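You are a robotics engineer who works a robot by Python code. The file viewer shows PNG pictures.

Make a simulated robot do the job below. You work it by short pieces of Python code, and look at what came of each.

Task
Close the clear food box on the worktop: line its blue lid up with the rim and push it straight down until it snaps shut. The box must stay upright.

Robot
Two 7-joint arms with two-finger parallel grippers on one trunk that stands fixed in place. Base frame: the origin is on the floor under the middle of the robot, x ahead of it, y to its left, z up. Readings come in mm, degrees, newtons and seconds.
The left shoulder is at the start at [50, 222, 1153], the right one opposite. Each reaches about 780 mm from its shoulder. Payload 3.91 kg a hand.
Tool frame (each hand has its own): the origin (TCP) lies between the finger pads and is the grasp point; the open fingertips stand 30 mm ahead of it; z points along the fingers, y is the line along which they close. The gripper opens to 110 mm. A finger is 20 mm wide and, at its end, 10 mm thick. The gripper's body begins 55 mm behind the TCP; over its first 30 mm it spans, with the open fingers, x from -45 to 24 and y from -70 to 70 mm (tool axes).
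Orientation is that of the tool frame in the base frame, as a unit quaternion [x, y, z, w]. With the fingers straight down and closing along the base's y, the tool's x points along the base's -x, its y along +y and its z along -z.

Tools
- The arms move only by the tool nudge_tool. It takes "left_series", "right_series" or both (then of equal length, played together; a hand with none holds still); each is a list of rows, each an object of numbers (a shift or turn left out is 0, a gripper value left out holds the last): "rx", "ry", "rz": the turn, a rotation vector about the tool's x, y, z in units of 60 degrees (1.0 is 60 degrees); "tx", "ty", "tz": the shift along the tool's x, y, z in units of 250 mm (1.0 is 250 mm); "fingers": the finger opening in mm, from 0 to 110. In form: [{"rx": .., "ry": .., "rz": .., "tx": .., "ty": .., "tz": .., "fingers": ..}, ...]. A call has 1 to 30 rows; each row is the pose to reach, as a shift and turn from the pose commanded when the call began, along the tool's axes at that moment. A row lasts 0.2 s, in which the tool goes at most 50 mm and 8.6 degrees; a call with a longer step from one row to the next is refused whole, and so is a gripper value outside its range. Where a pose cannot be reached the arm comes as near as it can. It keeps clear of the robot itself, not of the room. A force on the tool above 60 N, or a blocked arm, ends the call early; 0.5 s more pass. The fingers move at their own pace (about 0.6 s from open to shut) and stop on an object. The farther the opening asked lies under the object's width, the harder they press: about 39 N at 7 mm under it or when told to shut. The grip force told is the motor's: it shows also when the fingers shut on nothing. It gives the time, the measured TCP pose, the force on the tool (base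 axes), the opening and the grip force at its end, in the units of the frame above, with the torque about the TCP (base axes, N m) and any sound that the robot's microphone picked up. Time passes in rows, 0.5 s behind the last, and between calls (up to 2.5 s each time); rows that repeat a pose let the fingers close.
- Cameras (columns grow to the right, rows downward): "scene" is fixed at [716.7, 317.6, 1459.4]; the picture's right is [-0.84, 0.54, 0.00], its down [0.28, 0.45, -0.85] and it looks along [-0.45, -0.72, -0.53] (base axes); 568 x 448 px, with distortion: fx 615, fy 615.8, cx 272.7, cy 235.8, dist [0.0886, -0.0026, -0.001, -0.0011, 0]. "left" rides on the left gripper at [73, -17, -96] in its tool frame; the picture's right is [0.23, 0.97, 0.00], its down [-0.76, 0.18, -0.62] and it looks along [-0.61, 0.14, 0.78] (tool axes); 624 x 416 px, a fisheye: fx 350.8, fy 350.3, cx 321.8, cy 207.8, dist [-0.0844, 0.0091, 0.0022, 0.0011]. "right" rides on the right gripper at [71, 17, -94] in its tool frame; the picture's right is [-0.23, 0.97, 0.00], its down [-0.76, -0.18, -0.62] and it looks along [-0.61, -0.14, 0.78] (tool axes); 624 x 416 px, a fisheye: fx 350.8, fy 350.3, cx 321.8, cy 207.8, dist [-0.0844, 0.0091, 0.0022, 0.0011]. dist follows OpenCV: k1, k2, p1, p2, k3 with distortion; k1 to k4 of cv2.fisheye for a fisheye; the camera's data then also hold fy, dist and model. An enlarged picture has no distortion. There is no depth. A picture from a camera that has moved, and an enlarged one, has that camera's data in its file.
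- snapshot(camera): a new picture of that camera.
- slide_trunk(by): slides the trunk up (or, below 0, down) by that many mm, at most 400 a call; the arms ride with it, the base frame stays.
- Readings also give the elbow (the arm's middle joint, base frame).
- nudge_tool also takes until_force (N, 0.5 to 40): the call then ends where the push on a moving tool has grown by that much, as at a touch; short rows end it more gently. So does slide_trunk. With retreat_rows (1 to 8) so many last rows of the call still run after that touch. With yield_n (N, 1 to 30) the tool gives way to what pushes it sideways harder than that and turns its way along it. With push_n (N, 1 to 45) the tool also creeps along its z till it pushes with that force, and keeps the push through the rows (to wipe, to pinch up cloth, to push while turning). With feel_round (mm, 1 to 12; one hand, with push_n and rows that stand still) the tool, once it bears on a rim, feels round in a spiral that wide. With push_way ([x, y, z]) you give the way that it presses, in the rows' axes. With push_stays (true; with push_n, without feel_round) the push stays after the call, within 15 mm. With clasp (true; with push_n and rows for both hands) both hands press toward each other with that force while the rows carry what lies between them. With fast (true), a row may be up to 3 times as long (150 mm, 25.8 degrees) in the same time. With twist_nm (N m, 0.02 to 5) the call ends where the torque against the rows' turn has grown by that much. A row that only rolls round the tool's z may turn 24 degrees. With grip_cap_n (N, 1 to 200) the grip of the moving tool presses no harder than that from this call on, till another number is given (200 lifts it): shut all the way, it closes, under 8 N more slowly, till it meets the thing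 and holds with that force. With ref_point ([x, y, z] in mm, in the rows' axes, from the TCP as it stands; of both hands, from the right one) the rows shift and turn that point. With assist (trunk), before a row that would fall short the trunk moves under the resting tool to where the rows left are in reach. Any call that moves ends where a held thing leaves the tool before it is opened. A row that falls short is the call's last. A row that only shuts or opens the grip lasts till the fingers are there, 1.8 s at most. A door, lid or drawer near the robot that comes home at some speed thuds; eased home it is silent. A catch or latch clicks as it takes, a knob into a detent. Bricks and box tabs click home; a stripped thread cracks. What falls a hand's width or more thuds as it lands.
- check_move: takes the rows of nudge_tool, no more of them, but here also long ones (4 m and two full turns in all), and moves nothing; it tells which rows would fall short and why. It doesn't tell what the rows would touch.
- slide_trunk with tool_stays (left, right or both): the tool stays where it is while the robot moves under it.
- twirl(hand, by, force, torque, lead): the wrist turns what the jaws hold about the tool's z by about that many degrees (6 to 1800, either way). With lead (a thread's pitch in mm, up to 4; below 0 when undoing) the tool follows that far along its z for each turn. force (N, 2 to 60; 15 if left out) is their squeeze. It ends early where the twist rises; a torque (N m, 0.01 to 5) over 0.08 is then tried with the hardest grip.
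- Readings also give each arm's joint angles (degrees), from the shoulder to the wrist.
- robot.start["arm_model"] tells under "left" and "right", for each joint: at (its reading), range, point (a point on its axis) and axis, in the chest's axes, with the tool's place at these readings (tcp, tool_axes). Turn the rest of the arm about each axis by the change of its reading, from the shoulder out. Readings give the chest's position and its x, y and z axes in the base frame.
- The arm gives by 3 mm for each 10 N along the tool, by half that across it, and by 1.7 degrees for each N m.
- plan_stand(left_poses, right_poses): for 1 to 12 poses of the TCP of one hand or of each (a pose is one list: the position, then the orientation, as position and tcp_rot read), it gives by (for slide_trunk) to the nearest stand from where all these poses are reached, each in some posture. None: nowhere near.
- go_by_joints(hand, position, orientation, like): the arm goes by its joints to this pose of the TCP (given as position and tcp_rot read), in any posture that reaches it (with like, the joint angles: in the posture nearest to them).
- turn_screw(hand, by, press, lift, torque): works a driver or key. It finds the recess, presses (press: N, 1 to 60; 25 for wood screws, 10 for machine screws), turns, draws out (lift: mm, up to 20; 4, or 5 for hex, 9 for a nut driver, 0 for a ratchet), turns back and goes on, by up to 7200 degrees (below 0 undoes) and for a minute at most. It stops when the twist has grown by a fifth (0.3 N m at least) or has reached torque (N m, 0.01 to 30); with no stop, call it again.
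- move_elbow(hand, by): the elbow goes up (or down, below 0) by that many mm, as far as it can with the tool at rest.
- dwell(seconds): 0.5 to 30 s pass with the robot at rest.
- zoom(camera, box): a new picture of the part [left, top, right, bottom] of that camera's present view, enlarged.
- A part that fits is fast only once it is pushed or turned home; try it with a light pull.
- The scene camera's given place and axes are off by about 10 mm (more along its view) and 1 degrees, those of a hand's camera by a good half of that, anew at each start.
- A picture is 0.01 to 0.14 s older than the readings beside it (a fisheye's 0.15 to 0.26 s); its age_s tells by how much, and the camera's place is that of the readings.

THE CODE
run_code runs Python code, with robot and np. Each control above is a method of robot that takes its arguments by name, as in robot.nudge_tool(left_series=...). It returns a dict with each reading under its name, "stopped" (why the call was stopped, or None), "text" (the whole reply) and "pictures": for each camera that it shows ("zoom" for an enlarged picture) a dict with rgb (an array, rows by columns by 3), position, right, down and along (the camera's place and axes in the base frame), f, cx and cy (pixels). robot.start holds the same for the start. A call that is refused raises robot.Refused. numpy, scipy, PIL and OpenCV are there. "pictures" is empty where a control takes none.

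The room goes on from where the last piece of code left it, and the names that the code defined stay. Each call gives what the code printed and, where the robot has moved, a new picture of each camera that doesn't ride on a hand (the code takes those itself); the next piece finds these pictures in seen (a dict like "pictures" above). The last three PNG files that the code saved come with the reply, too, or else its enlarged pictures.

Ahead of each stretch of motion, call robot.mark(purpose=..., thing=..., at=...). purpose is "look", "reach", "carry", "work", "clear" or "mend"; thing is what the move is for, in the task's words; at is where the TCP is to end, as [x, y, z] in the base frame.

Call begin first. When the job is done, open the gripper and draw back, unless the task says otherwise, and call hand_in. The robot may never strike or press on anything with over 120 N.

Request:
begin()

```text
The code runs in /workdir/runs/start0.
t: 0.0
left_position: [402.8, -8.4, 1224.4]
left_tcp_rot: [0.0, 1.0, 0.0, 0.001]
left_wrist_force: [0.1, 0.3, -0.5]
left_torque: [-0.02, -0.02, -0.02]
left_width: 110.3
left_grip_force: 0.1
left_joint angles: [121.6, 7.5, -82.6, 72.3, -62.1, 109.0, -108.3]
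left_elbow: [302.0, 240.2, 1311.7]
right_position: [326.5, -330.9, 1210.4]
right_tcp_rot: [0.0, 1.0, 0.0, 0.0]
right_wrist_force: [-0.1, 0.0, -0.8]
right_torque: [-0.04, 0.04, -0.02]
right_width: 110.1
right_grip_force: 0.1
right_joint angles: [-7.0, 122.0, 36.2, 105.6, -50.7, 104.0, -146.8]
right_elbow: [84.4, -468.5, 1318.1]
trunk travel left (down, up): [-395.0, 88.0]
chest position: [0.3, -0.1, 1152.6]
chest axes: [[1.0, 0.0, 0.0], [0.0, 1.0, 0.0], [0.0, 0.0, 1.0]]
at 0 s; pictures: scene
```

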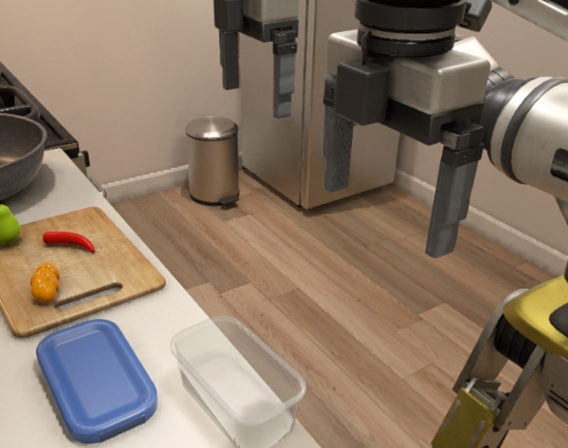

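```python
from PIL import Image
import cv2
print(robot.start.keys())
print(robot.start['text'])
print(robot.start['arm_model'])
P={}
for c in ['scene','left','right']:
    r=robot.snapshot(camera=c)
    p=r['pictures'][c]; P[c]=p
    print(c,{k:v for k,v in p.items() if k!='rgb'})
    Image.fromarray(p['rgb']).resize((p['rgb'].shape[1]*2,p['rgb'].shape[0]*2),Image.LANCZOS).save(f'{c}0.png')
```

```text
dict_keys(['stopped', 'text', 't', 'left_position', 'left_tcp_rot', 'left_wrist_force', 'left_torque', 'left_width', 'left_grip_force', 'left_joint angles', 'left_elbow', 'right_position', 'right_tcp_rot', 'right_wrist_force', 'right_torque', 'right_width', 'right_grip_force', 'right_joint angles', 'right_elbow', 'trunk travel left (down, up)', 'chest position', 'chest axes', 'pictures', 'arm_model'])
t: 0.0
left_position: [402.8, -8.4, 1224.4]
left_tcp_rot: [0.0, 1.0, 0.0, 0.001]
left_wrist_force: [0.1, 0.3, -0.5]
left_torque: [-0.02, -0.02, -0.02]
left_width: 110.3
left_grip_force: 0.1
left_joint angles: [121.6, 7.5, -82.6, 72.3, -62.1, 109.0, -108.3]
left_elbow: [302.0, 240.2, 1311.7]
right_position: [326.5, -330.9, 1210.4]
right_tcp_rot: [0.0, 1.0, 0.0, 0.0]
right_wrist_force: [-0.1, 0.0, -0.8]
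right_torque: [-0.04, 0.04, -0.02]
right_width: 110.1
right_grip_force: 0.1
right_joint angles: [-7.0, 122.0, 36.2, 105.6, -50.7, 104.0, -146.8]
right_elbow: [84.4, -468.5, 1318.1]
trunk travel left (down, up): [-395.0, 88.0]
chest position: [0.3, -0.1, 1152.6]
chest axes: [[1.0, 0.0, 0.0], [0.0, 1.0, 0.0], [0.0, 0.0, 1.0]]
{'left': {'at': [121.61, 7.49, -82.62, 72.33, -62.12, 109.05, -108.3], 'range': [[-66.0, 170.0], [-23.0, 147.0], [-147.0, 147.0], [2.0, 144.0], [-164.0, 164.0], [-115.0, 115.0], [-172.0, 172.0]], 'point': [[50.0, 157.8, 0.0], [50.0, 222.2, 0.0], [125.4, 233.9, 46.4], [302.1, 241.4, 158.2], [345.3, 167.1, 197.1], [403.5, -8.6, 261.0], [403.5, -8.7, 206.0]], 'axis': [[0.0, -1.0, 0.0], [-0.5241, 0.0, 0.8516], [-0.8444, -0.1303, -0.5197], [0.534, -0.1273, -0.8358], [-0.297, 0.8973, -0.3264], [0.9494, 0.314, -0.0007], [0.0007, 0.0003, 1.0]], 'slides': [False, False, False, False, False, False, False], 'tcp': [403.4, -8.7, 71.0], 'tool_axes': [[-1.0, 0.0, 0.0007], [0.0, 1.0, -0.0003], [-0.0007, -0.0003, -1.0]]}, 'right': {'at': [-6.96, 122.04, 36.2, 105.64, -50.69, 104.01, -146.82], 'range': [[-66.0, 170.0], [-23.0, 147.0], [-147.0, 147.0], [2.0, 144.0], [-164.0, 164.0], [-115.0, 115.0], [-172.0, 172.0]], 'point': [[50.0, -157.8, 0.0], [50.0, -222.2, 0.0], [55.7, -297.9, 47.0], [86.4, -468.3, 164.7], [167.1, -434.0, 199.3], [326.3, -330.2, 246.8], [326.3, -330.2, 191.8]], 'axis': [[0.0, -1.0, 0.0], [-0.9926, 0.0, 0.1212], [0.0643, -0.8477, 0.5265], [-0.5033, 0.4281, 0.7507], [0.8125, 0.5302, 0.2423], [-0.5465, 0.8375, 0.0], [0.0002, 0.0001, -1.0]], 'slides': [False, False, False, False, False, False, False], 'tcp': [326.3, -330.2, 56.8], 'tool_axes': [[-1.0, 0.0009, -0.0002], [0.0009, 1.0, 0.0001], [0.0002, 0.0001, -1.0]]}}
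scene {'position': array([ 716.7,  317.6, 1459.4]), 'right': array([-0.8444,  0.5357,  0.    ]), 'down': array([ 0.284 ,  0.4478, -0.8478]), 'along': array([-0.4542, -0.716 , -0.5302]), 'f': 615.0, 'cx': 272.7, 'cy': 235.8, 'fy': 615.8, 'dist': array([ 0.0886, -0.0026, -0.001 , -0.0011,  0.    ]), 'model': 'radial', 'age_s': 0.08}
left {'position': array([ 332.1,  -26.3, 1321. ]), 'right': array([-2.271e-01,  9.739e-01,  6.000e-04]), 'down': array([0.763 , 0.1776, 0.6215]), 'along': array([ 0.6052,  0.1416, -0.7834]), 'f': 350.8, 'cx': 321.8, 'cy': 207.8, 'fy': 350.3, 'dist': array([-0.0844,  0.0091,  0.0022,  0.0011]), 'model': 'fisheye', 'age_s': 0.216}
right {'position': array([ 254.4, -313.2, 1303.7]), 'right': array([0.2272, 0.9738, 0.0015]), 'down': array([ 0.7604, -0.1784,  0.6245]), 'along': array([ 0.6084, -0.1407, -0.781 ]), 'f': 350.8, 'cx': 321.8, 'cy': 207.8, 'fy': 350.3, 'dist': array([-0.0844,  0.0091,  0.0022,  0.0011]), 'model': 'fisheye', 'age_s': 0.192}
at 0 s; pictures: scene0.png, left0.png, right0.png
```

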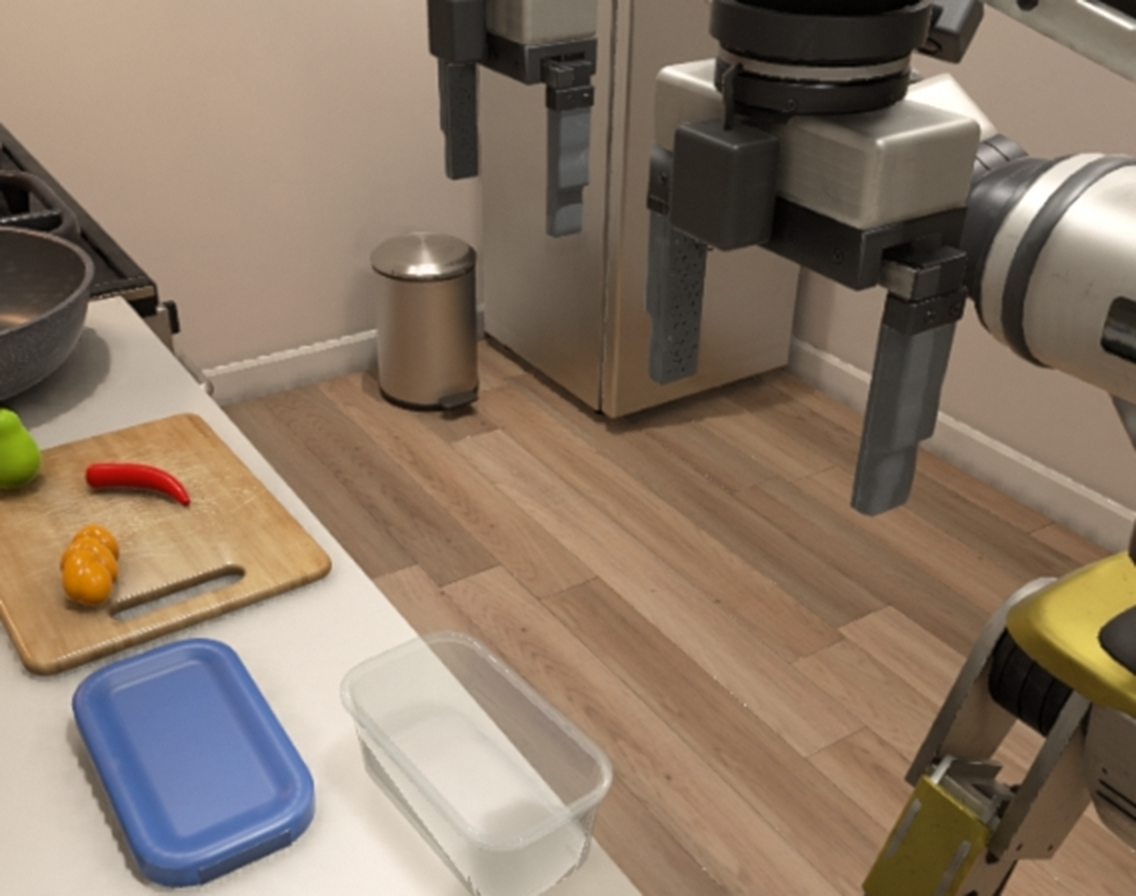

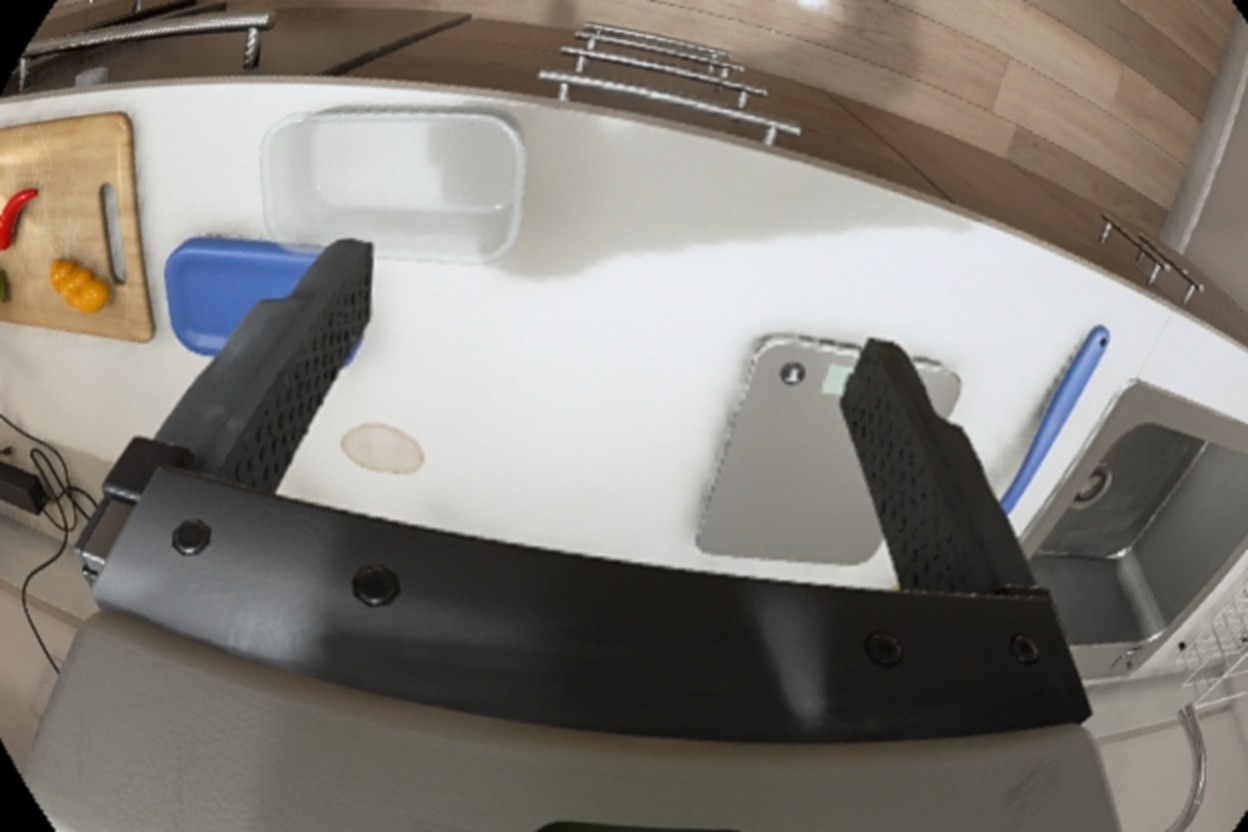

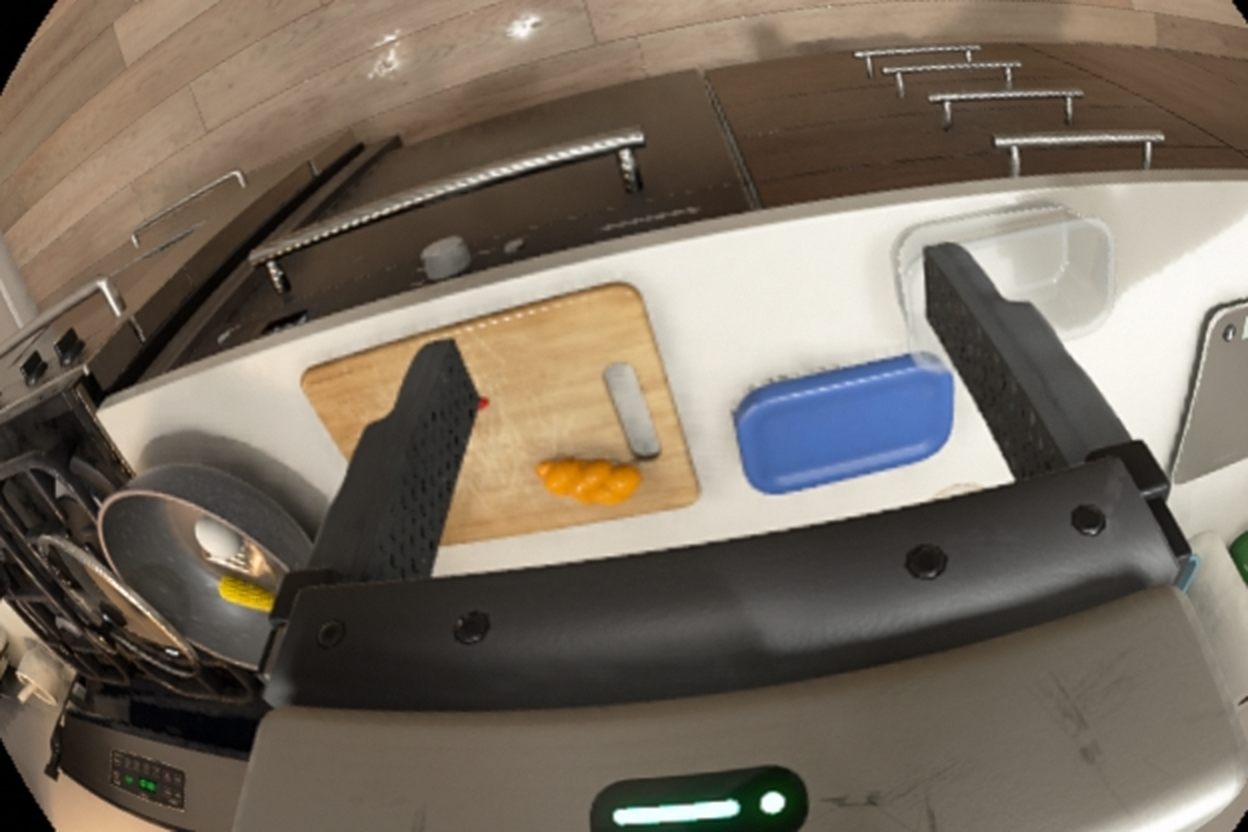

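```python
Z={}
def zoom(cam,box,name):
    r=robot.zoom(camera=cam,box=box)
    p=r['pictures']['zoom']; Z[name]=p
    print(name,p['rgb'].shape,{k:v for k,v in p.items() if k!='rgb'})
    Image.fromarray(p['rgb']).save(name+'.png')
    return p
zoom('scene',[20,305,180,448],'s_lid')
zoom('scene',[160,305,320,448],'s_box')
zoom('left',[70,30,280,200],'l_both')
```

```text
s_lid (447, 568, 3) {'position': array([ 716.7,  317.6, 1459.4]), 'right': array([-0.8444,  0.5357,  0.    ]), 'down': array([ 0.284 ,  0.4478, -0.8478]), 'along': array([-0.4542, -0.716 , -0.5302]), 'f': 1942.7, 'cx': 821.1, 'cy': -215.2, 'age_s': 0.08}
s_box (447, 568, 3) {'position': array([ 716.7,  317.6, 1459.4]), 'right': array([-0.8444,  0.5357,  0.    ]), 'down': array([ 0.284 ,  0.4478, -0.8478]), 'along': array([-0.4542, -0.716 , -0.5302]), 'f': 1947.3, 'cx': 386.7, 'cy': -218.0, 'age_s': 0.08}
l_both (624, 624, 3) {'position': array([ 332.1,  -26.3, 1321. ]), 'right': array([-2.271e-01,  9.739e-01,  6.000e-04]), 'down': array([0.763 , 0.1776, 0.6215]), 'along': array([ 0.6052,  0.1416, -0.7834]), 'f': 624.3, 'cx': 698.6, 'cy': 565.8, 'age_s': 0.216}
at 0 s; pictures: s_lid.png, s_box.png, l_both.png
```

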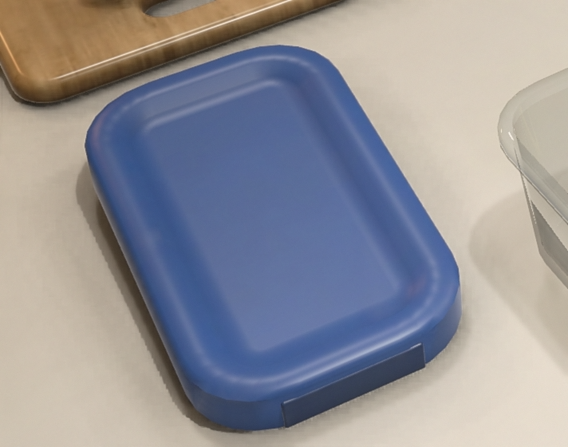

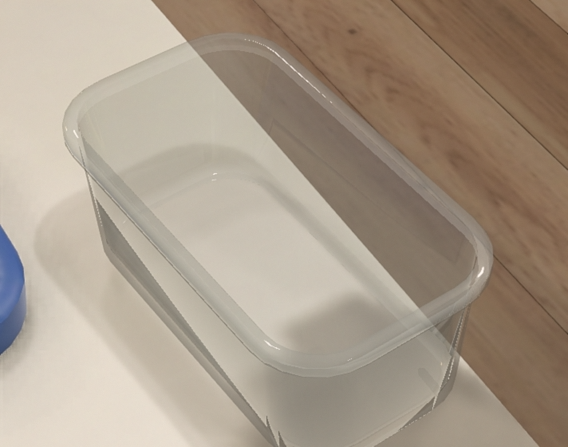

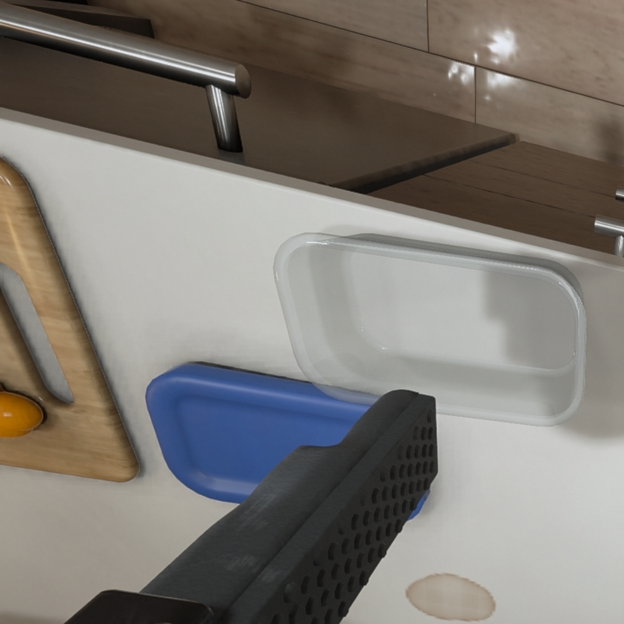

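```python
zoom('right',[355,150,490,265],'r_lid')
zoom('right',[435,85,570,200],'r_box')
zoom('left',[120,35,275,150],'l_box')
```

```text
r_lid (624, 624, 3) {'position': array([ 254.4, -313.2, 1303.7]), 'right': array([0.2272, 0.9738, 0.0015]), 'down': array([ 0.7604, -0.1784,  0.6245]), 'along': array([ 0.6084, -0.1407, -0.781 ]), 'f': 1405.1, 'cx': -133.9, 'cy': 313.1, 'age_s': 0.192}
r_box (624, 624, 3) {'position': array([ 254.4, -313.2, 1303.7]), 'right': array([0.2272, 0.9738, 0.0015]), 'down': array([ 0.7604, -0.1784,  0.6245]), 'along': array([ 0.6084, -0.1407, -0.781 ]), 'f': 959.9, 'cx': -324.4, 'cy': 557.8, 'age_s': 0.192}
l_box (624, 624, 3) {'position': array([ 332.1,  -26.3, 1321. ]), 'right': array([-2.271e-01,  9.739e-01,  6.000e-04]), 'down': array([0.763 , 0.1776, 0.6215]), 'along': array([ 0.6052,  0.1416, -0.7834]), 'f': 973.3, 'cx': 756.0, 'cy': 717.8, 'age_s': 0.216}
at 0 s; pictures: r_lid.png, r_box.png, l_box.png
```

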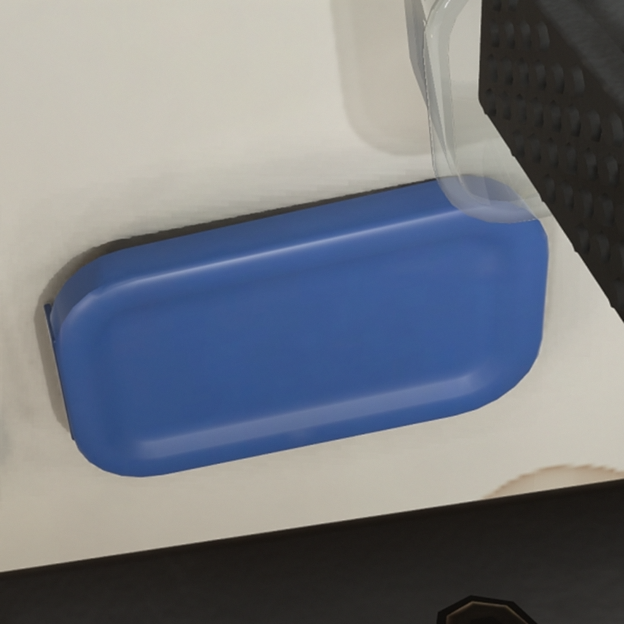

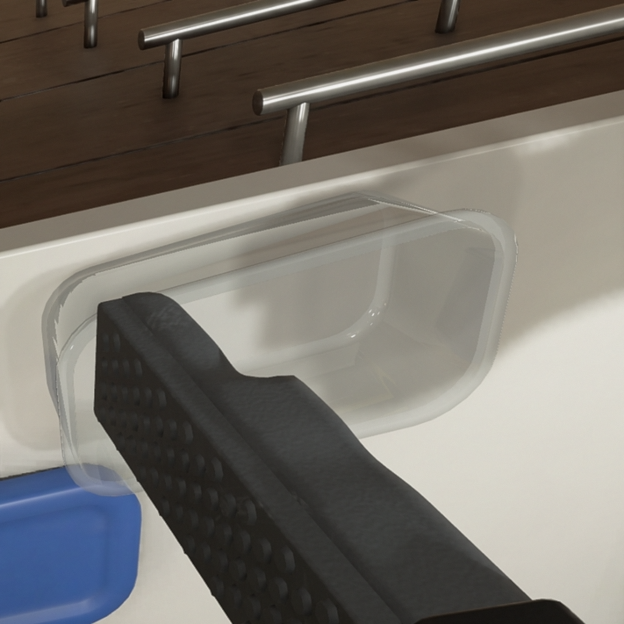

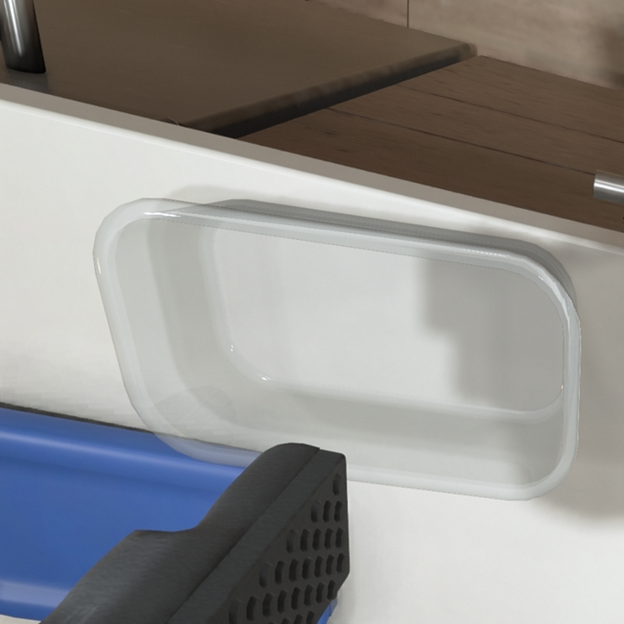

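```python
from scipy.optimize import least_squares
from scipy.spatial.transform import Rotation as Rot
def axes(p):
    M=np.array([p['right'],p['down'],p['along']],float).T
    U,_,Vt=np.linalg.svd(M); return U@Vt
def ray(p,uv):
    uv=np.atleast_2d(np.array(uv,float))
    fy=p.get('fy',p['f'])
    K=np.array([[p['f'],0,p['cx']],[0,fy,p['cy']],[0,0,1]])
    m=p.get('model')
    if m=='fisheye': n=cv2.fisheye.undistortPoints(uv[:,None,:],K,np.array(p['dist']))[:,0]
    elif m=='radial': n=cv2.undistortPoints(uv[:,None,:],K,np.array(p['dist']))[:,0]
    else: n=(uv-[p['cx'],p['cy']])/[p['f'],fy]
    d=np.c_[n,np.ones(len(n))]@axes(p).T
    return d/np.linalg.norm(d,axis=1)[:,None]
def proj(p,X):
    X=np.atleast_2d(np.array(X,float)); c=(X-p['position'])@axes(p)
    fy=p.get('fy',p['f'])
    K=np.array([[p['f'],0,p['cx']],[0,fy,p['cy']],[0,0,1]])
    m=p.get('model')
    if m=='fisheye': return cv2.fisheye.projectPoints(c[:,None,:],np.zeros(3),np.zeros(3),K,np.array(p['dist']))[0][:,0]
    if m=='radial': return cv2.projectPoints(c[:,None,:],np.zeros(3),np.zeros(3),K,np.array(p['dist']))[0][:,0]
    return c[:,:2]/c[:,2:]*[p['f'],fy]+[p['cx'],p['cy']]
def onz(p,uv,z):
    d=ray(p,uv); return p['position']+d*((z-p['position'][2])/d[:,2])[:,None]
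def tri(obs):
    A=np.zeros((3,3));b=np.zeros(3)
    for p,uv in obs:
        d=ray(p,uv)[0];M=np.eye(3)-np.outer(d,d);A+=M;b+=M@p['position']
    X=np.linalg.solve(A,b)
    return X.round(1),[round(np.linalg.norm(np.cross(X-p['position'],ray(p,uv)[0])),1) for p,uv in obs]
np.set_printoptions(suppress=True,precision=2)
# pepper tip
print(tri([(P['scene'],(94,251.5)),(P['left'],(18.5,95.5)),(P['right'],(244,201))]))
# board corners
print(tri([(P['scene'],(165,284)),(P['left'],(63,58)),(P['right'],(317,143))]))
print(tri([(P['scene'],(17,334)),(P['left'],(76,169)),(P['right'],(348,251))]))
# lid centre
print(tri([(Z['s_lid'],(270,215)),(Z['r_lid'],(305,342))]))
# box rim centre
print(tri([(Z['s_box'],(272,192)),(Z['l_box'],(350,357))]))
```

```text
(array([ 516.5, -490.8,  933.1]), [np.float64(9.7), np.float64(4.9), np.float64(11.0)])
(array([ 455.5, -371.3,  926. ]), [np.float64(7.5), np.float64(5.3), np.float64(9.1)])
(array([ 656.3, -371.4,  921.7]), [np.float64(11.1), np.float64(5.6), np.float64(11.6)])
(array([ 600.6, -239.4,  931. ]), [np.float64(8.0), np.float64(8.0)])
(array([ 477. , -140.3,  965.2]), [np.float64(2.1), np.float64(2.1)])
at 0 s; pictures: none, as the robot has not moved
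```

```python
def ortho(p,z,x0,x1,y0,y1,s=4):
    # rows: x decreasing downward ; cols: y decreasing rightward (view from above, robot at bottom)
    xs=x1-np.arange(int((x1-x0)*s))/s; ys=y1-np.arange(int((y1-y0)*s))/s
    X,Y=np.meshgrid(xs,ys,indexing='ij')
    uv=proj(p,np.c_[X.ravel(),Y.ravel(),np.full(X.size,z)]).reshape(*X.shape,2).astype(np.float32)
    im=cv2.remap(p['rgb'],uv[...,0],uv[...,1],cv2.INTER_CUBIC)
    for x in range(int(np.ceil(x0/20)*20),int(x1),20):
        r=int((x1-x)*s); cv2.line(im,(0,r),(12,r),(255,0,0),1); cv2.putText(im,str(x),(14,r+4),0,0.35,(255,0,0),1)
    for y in range(int(np.ceil(y0/20)*20),int(y1),20):
        c=int((y1-y)*s); cv2.line(im,(c,0),(c,12),(255,0,0),1); cv2.putText(im,str(y),(c-14,22),0,0.35,(255,0,0),1)
    return im
a=ortho(Z['s_lid'],930,520,680,-340,-130);b=ortho(Z['r_lid'],930,520,680,-340,-130)
Image.fromarray(np.vstack([a,b])).save('o1.png')
a=ortho(Z['s_box'],970,400,560,-240,-30);b=ortho(Z['l_box'],970,400,560,-240,-30)
Image.fromarray(np.vstack([a,b])).save('o2.png')
```

```text
at 0 s; pictures: o1.png, o2.png
```

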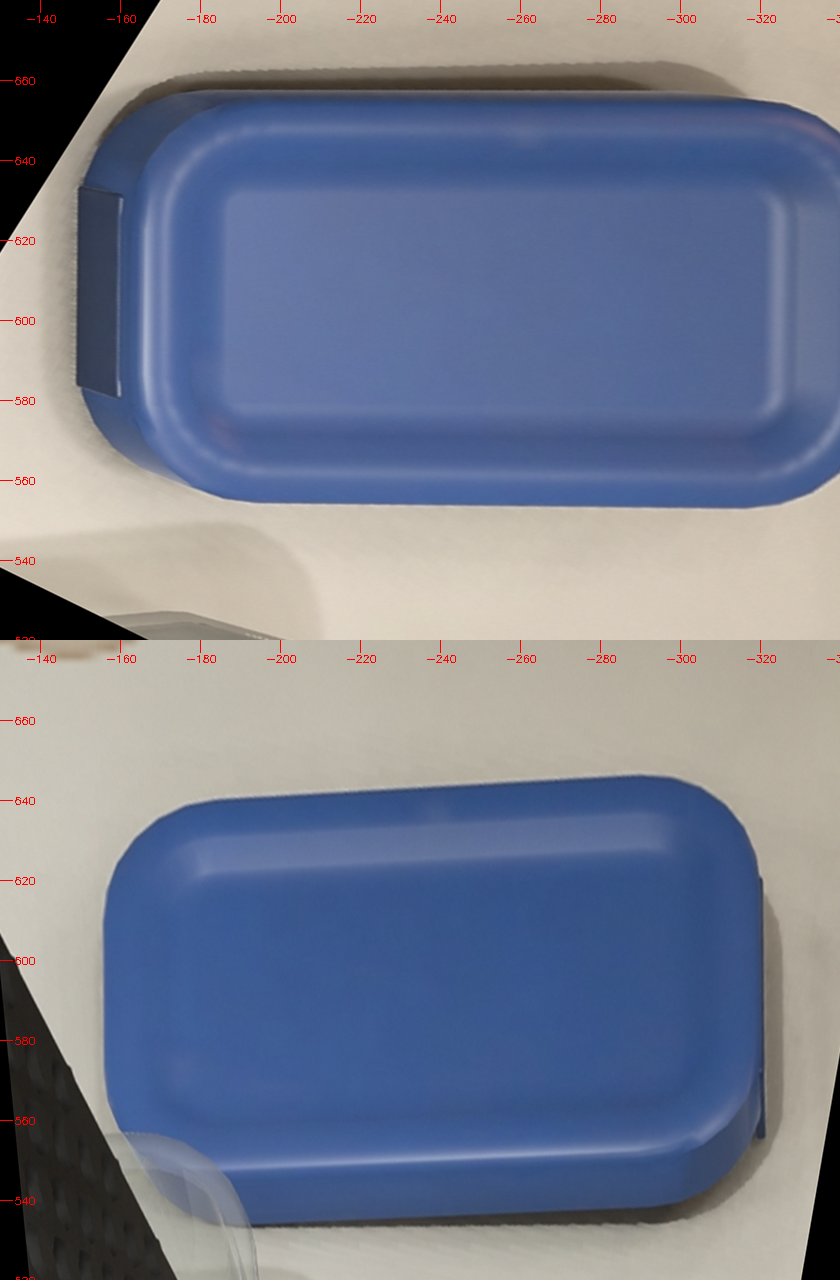

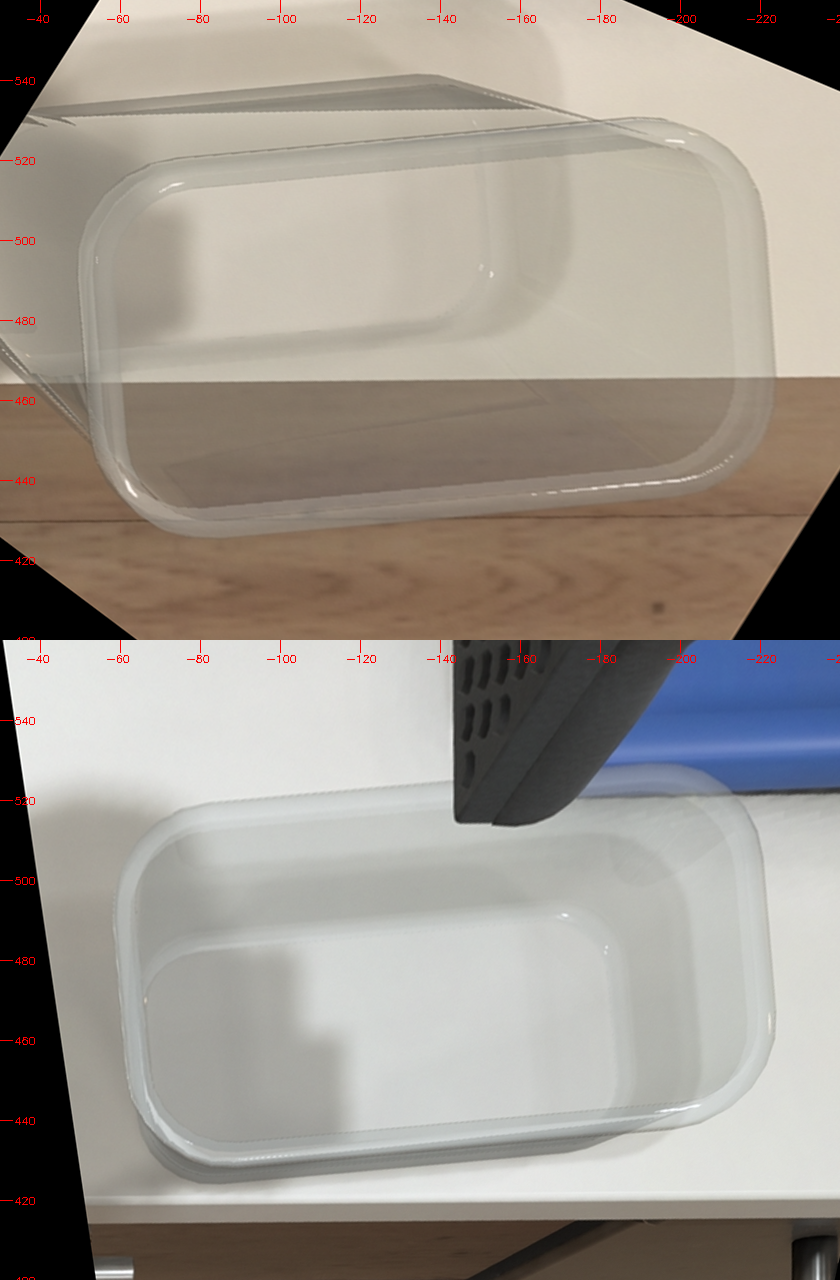

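```python
zoom('scene',[200,20,320,130],'s_rf')
zoom('scene',[310,150,480,270],'s_lf')
zoom('right',[180,150,260,230],'r_f1')
zoom('right',[440,105,520,185],'r_f2')
zoom('left',[130,100,210,180],'l_f1')
zoom('left',[405,150,485,230],'l_f2')
Image.fromarray(np.hstack([Z['s_rf']['rgb'],Z['s_lf']['rgb']])).save('a.png')
Image.fromarray(np.hstack([Z['r_f1']['rgb'],Z['r_f2']['rgb']])).save('b.png')
Image.fromarray(np.hstack([Z['l_f1']['rgb'],Z['l_f2']['rgb']])).save('c.png')
S0=robot.start
def T(r,h): return np.array(r[h+'_position'],float),Rot.from_quat(r[h+'_tcp_rot']).as_matrix()
for h,names in [('right',['s_rf','r_f1','r_f2']),('left',['s_lf','l_f1','l_f2'])]:
    p,R=T(S0,h)
    pts=np.array([[sx*10,sy*55,30] for sy in(-1,1) for sx in (-1,1)])
    for n in names: print(n,proj(Z[n],p+pts@R.T).round(0).tolist())
```

```text
s_rf (447, 568, 3) {'position': array([ 716.7,  317.6, 1459.4]), 'right': array([-0.84,  0.54,  0.  ]), 'down': array([ 0.28,  0.45, -0.85]), 'along': array([-0.45, -0.72, -0.53]), 'f': 2547.9, 'cx': 336.1, 'cy': 882.4, 'age_s': 0.08}
s_lf (447, 568, 3) {'position': array([ 716.7,  317.6, 1459.4]), 'right': array([-0.84,  0.54,  0.  ]), 'down': array([ 0.28,  0.45, -0.85]), 'along': array([-0.45, -0.72, -0.53]), 'f': 2076.9, 'cx': -125.9, 'cy': 309.9, 'age_s': 0.08}
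r_f1 (624, 624, 3) {'position': array([ 254.4, -313.2, 1303.7]), 'right': array([0.23, 0.97, 0.  ]), 'down': array([ 0.76, -0.18,  0.62]), 'along': array([ 0.61, -0.14, -0.78]), 'f': 2327.8, 'cx': 1032.0, 'cy': 441.3, 'age_s': 0.192}
r_f2 (624, 624, 3) {'position': array([ 254.4, -313.2, 1303.7]), 'right': array([0.23, 0.97, 0.  ]), 'down': array([ 0.76, -0.18,  0.62]), 'along': array([ 0.61, -0.14, -0.78]), 'f': 1872.3, 'cx': -664.3, 'cy': 710.4, 'age_s': 0.192}
l_f1 (624, 624, 3) {'position': array([ 332.1,  -26.3, 1321. ]), 'right': array([-0.23,  0.97,  0.  ]), 'down': array([0.76, 0.18, 0.62]), 'along': array([ 0.61,  0.14, -0.78]), 'f': 1902.8, 'cx': 1258.9, 'cy': 745.0, 'age_s': 0.216}
l_f2 (624, 624, 3) {'position': array([ 332.1,  -26.3, 1321. ]), 'right': array([-0.23,  0.97,  0.  ]), 'down': array([0.76, 0.18, 0.62]), 'along': array([ 0.61,  0.14, -0.78]), 'f': 2252.7, 'cx': -547.7, 'cy': 440.7, 'age_s': 0.216}
s_rf [[164.0, 306.0], [217.0, 295.0], [347.0, 414.0], [404.0, 400.0]]
r_f1 [[254.0, 417.0], [115.0, 170.0], [1937.0, 91.0], [1940.0, -217.0]]
r_f2 [[-1290.0, 691.0], [-1402.0, 492.0], [63.0, 429.0], [66.0, 181.0]]
s_lf [[72.0, 188.0], [131.0, 170.0], [364.0, 385.0], [427.0, 359.0]]
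l_f1 [[532.0, 430.0], [531.0, 178.0], [1891.0, 696.0], [2002.0, 493.0]]
l_f2 [[-1408.0, 68.0], [-1409.0, -230.0], [200.0, 382.0], [332.0, 142.0]]
at 0 s; pictures: a.png, b.png, c.png
```

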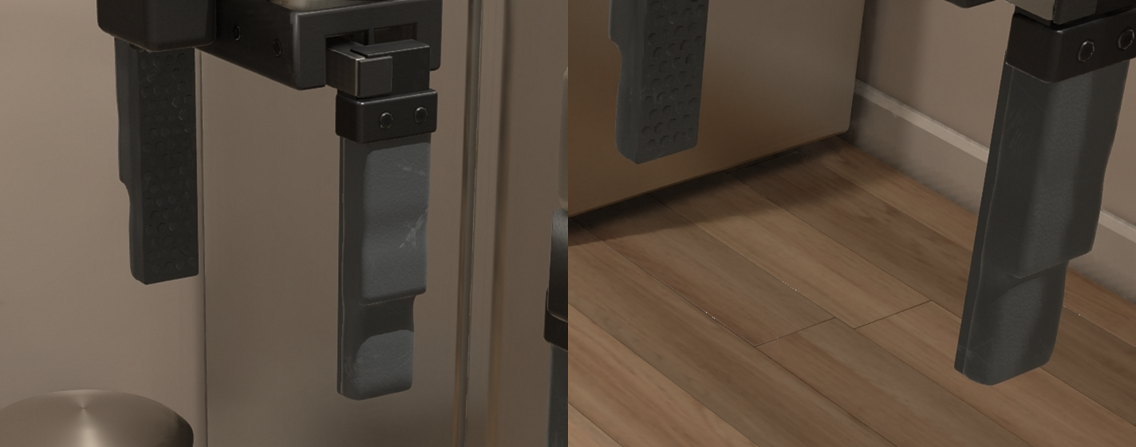

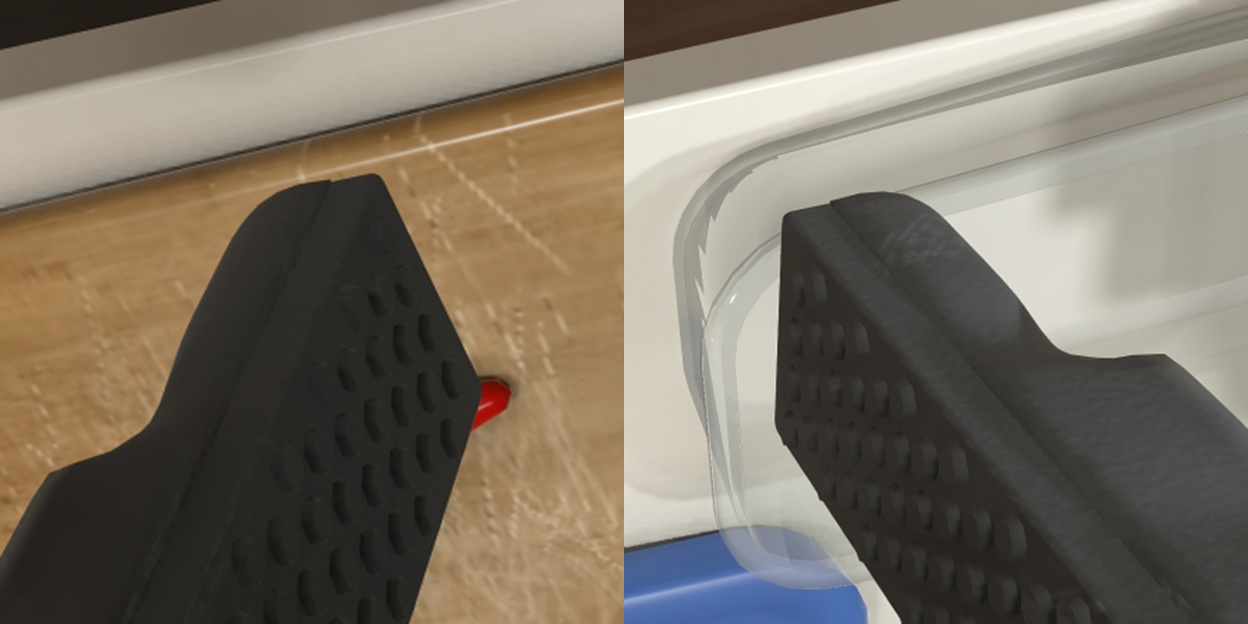

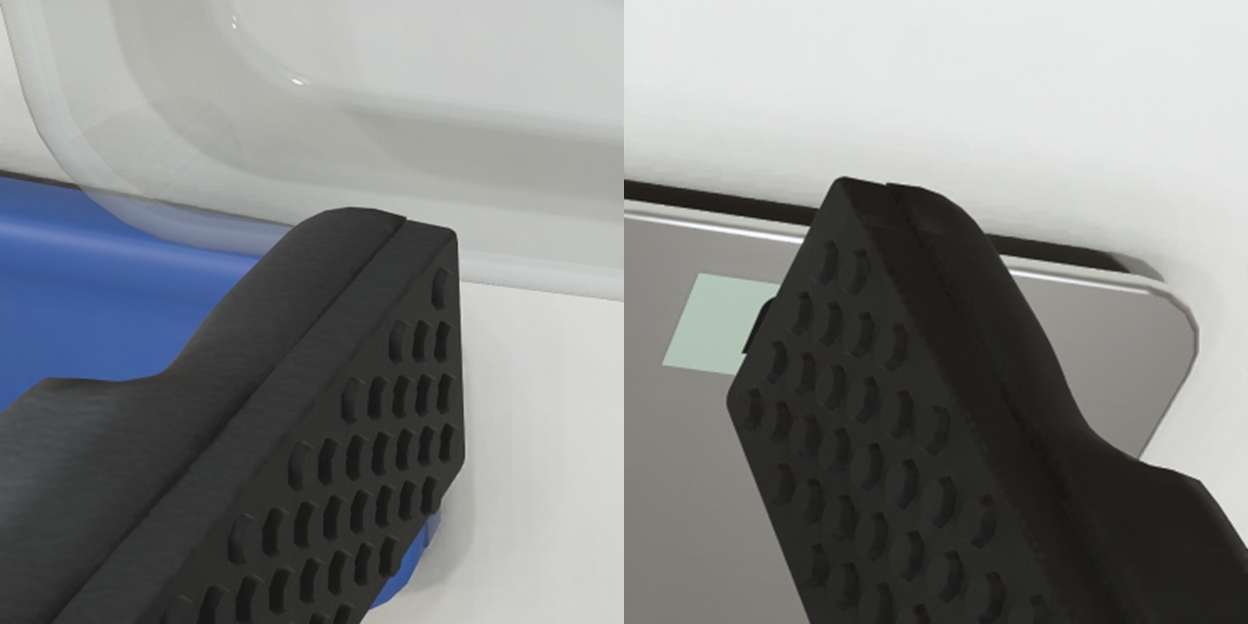

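```python
def zoom(cam,box,name,pr=False):
    r=robot.zoom(camera=cam,box=[int(round(b)) for b in box])
    p=r['pictures']['zoom']; p['cam']=cam; p['st']=dict(CUR); Z[name]=p
    if pr: print(name,p['rgb'].shape,{k:v for k,v in p.items() if k not in('rgb','st')})
    return p
CUR={k:v for k,v in S0.items() if k not in('pictures','arm_model')}
for n,p in Z.items():
    p['cam']={'s':'scene','l':'left','r':'right'}[n[0]]; p['st']=dict(CUR)
for c,p in P.items():
    p['cam']=c; p['st']=dict(CUR); Z[c+'0']=p
def show(names,fn,grid=True):
    ims=[]
    for n in names:
        im=Z[n]['rgb'].copy()
        if grid:
            for v in range(0,700,50):
                cv2.line(im,(v,0),(v,6),(255,0,0),1);cv2.line(im,(0,v),(6,v),(255,0,0),1)
        c=np.zeros((624,624,3),np.uint8); c[:im.shape[0],:im.shape[1]]=im; ims.append(c)
    Image.fromarray(np.hstack(ims)).save(fn)
zoom('scene',[0,200,175,345],'s_board')
zoom('right',[225,130,360,280],'r_board')
zoom('left',[0,50,90,180],'l_board')
zoom('right',[130,270,260,360],'r_sc1')
zoom('right',[440,220,590,310],'r_sc2')
zoom('left',[40,220,220,320],'l_sc1')
zoom('left',[420,280,550,370],'l_sc2')
show(['s_board','r_board','l_board'],'a.png');show(['r_sc1','r_sc2'],'b.png');show(['l_sc1','l_sc2'],'c.png')
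```

```text
at 0 s; pictures: a.png, b.png, c.png
```

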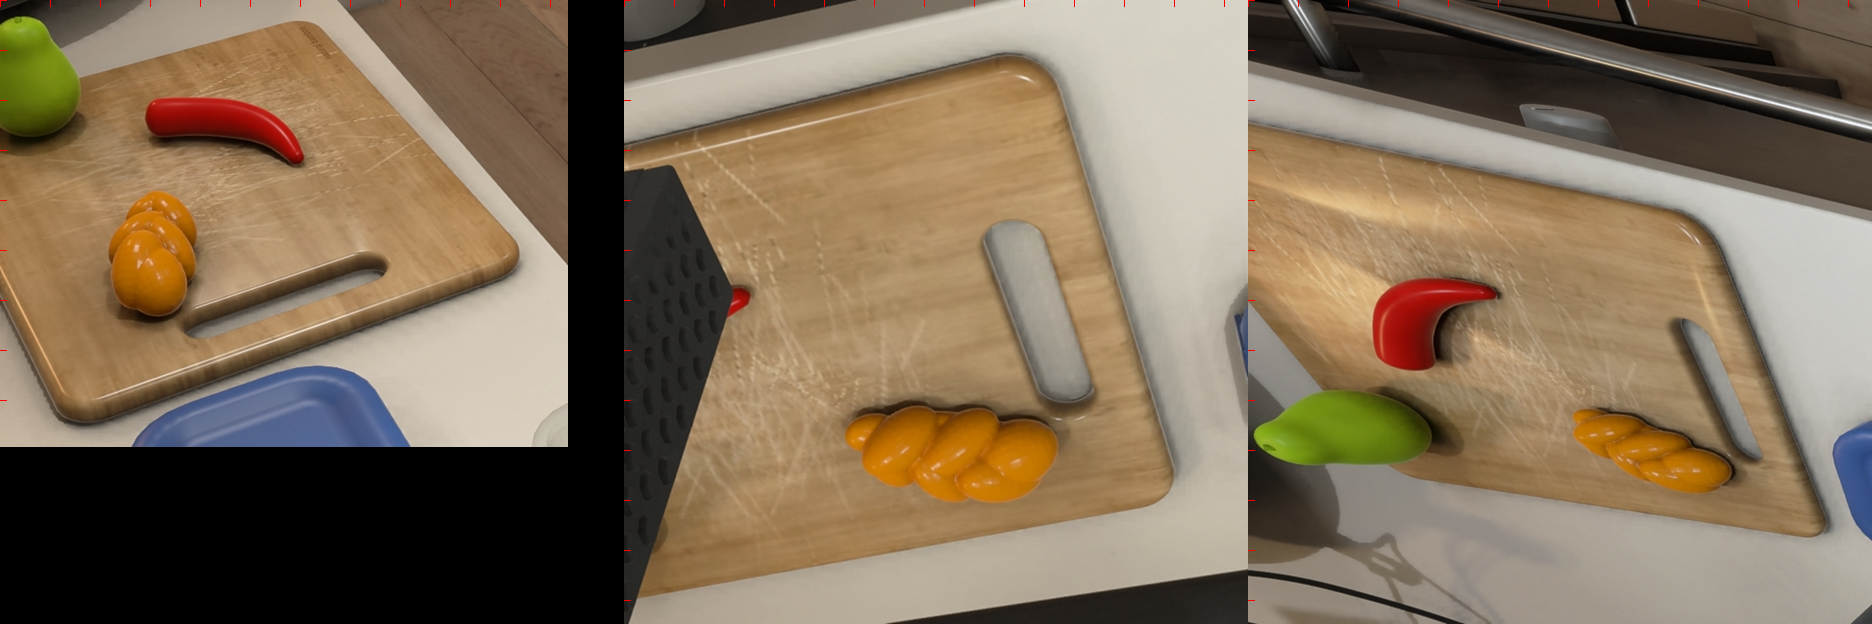

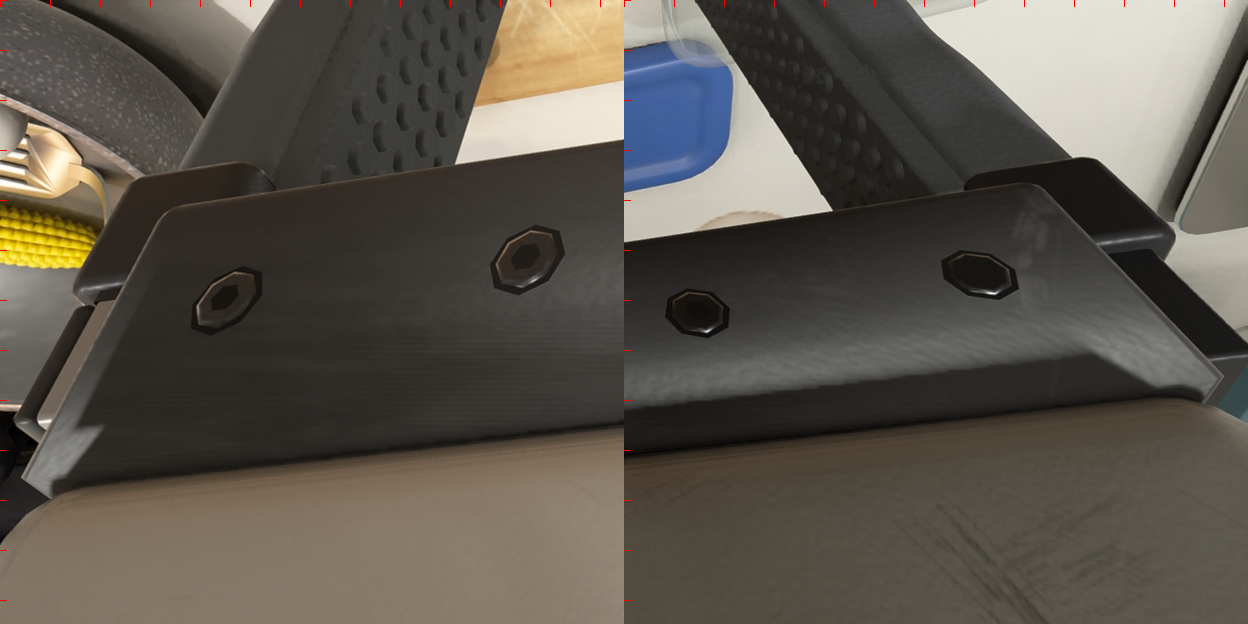

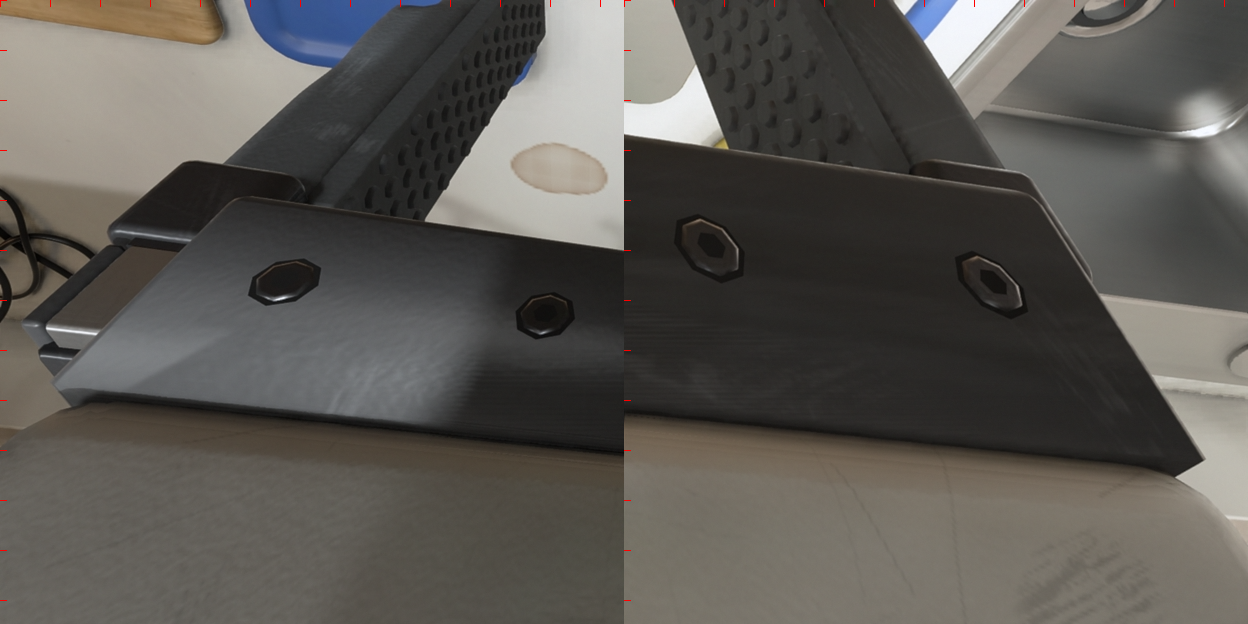

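```python
def enh(im,s=2,k=3.0):
    g=im.astype(np.float32); b=cv2.GaussianBlur(g,(0,0),10)
    e=np.clip(128+(g-b)*k+0.4*(b-128),0,255).astype(np.uint8)
    return cv2.resize(e,None,fx=s,fy=s,interpolation=cv2.INTER_CUBIC)
for n,f in [('s_box','a'),('l_box','b'),('r_box','c')]:
    Image.fromarray(enh(Z[n]['rgb'])).save(f+'.png')
```

```text
at 0 s; pictures: a.png, b.png, c.png
```

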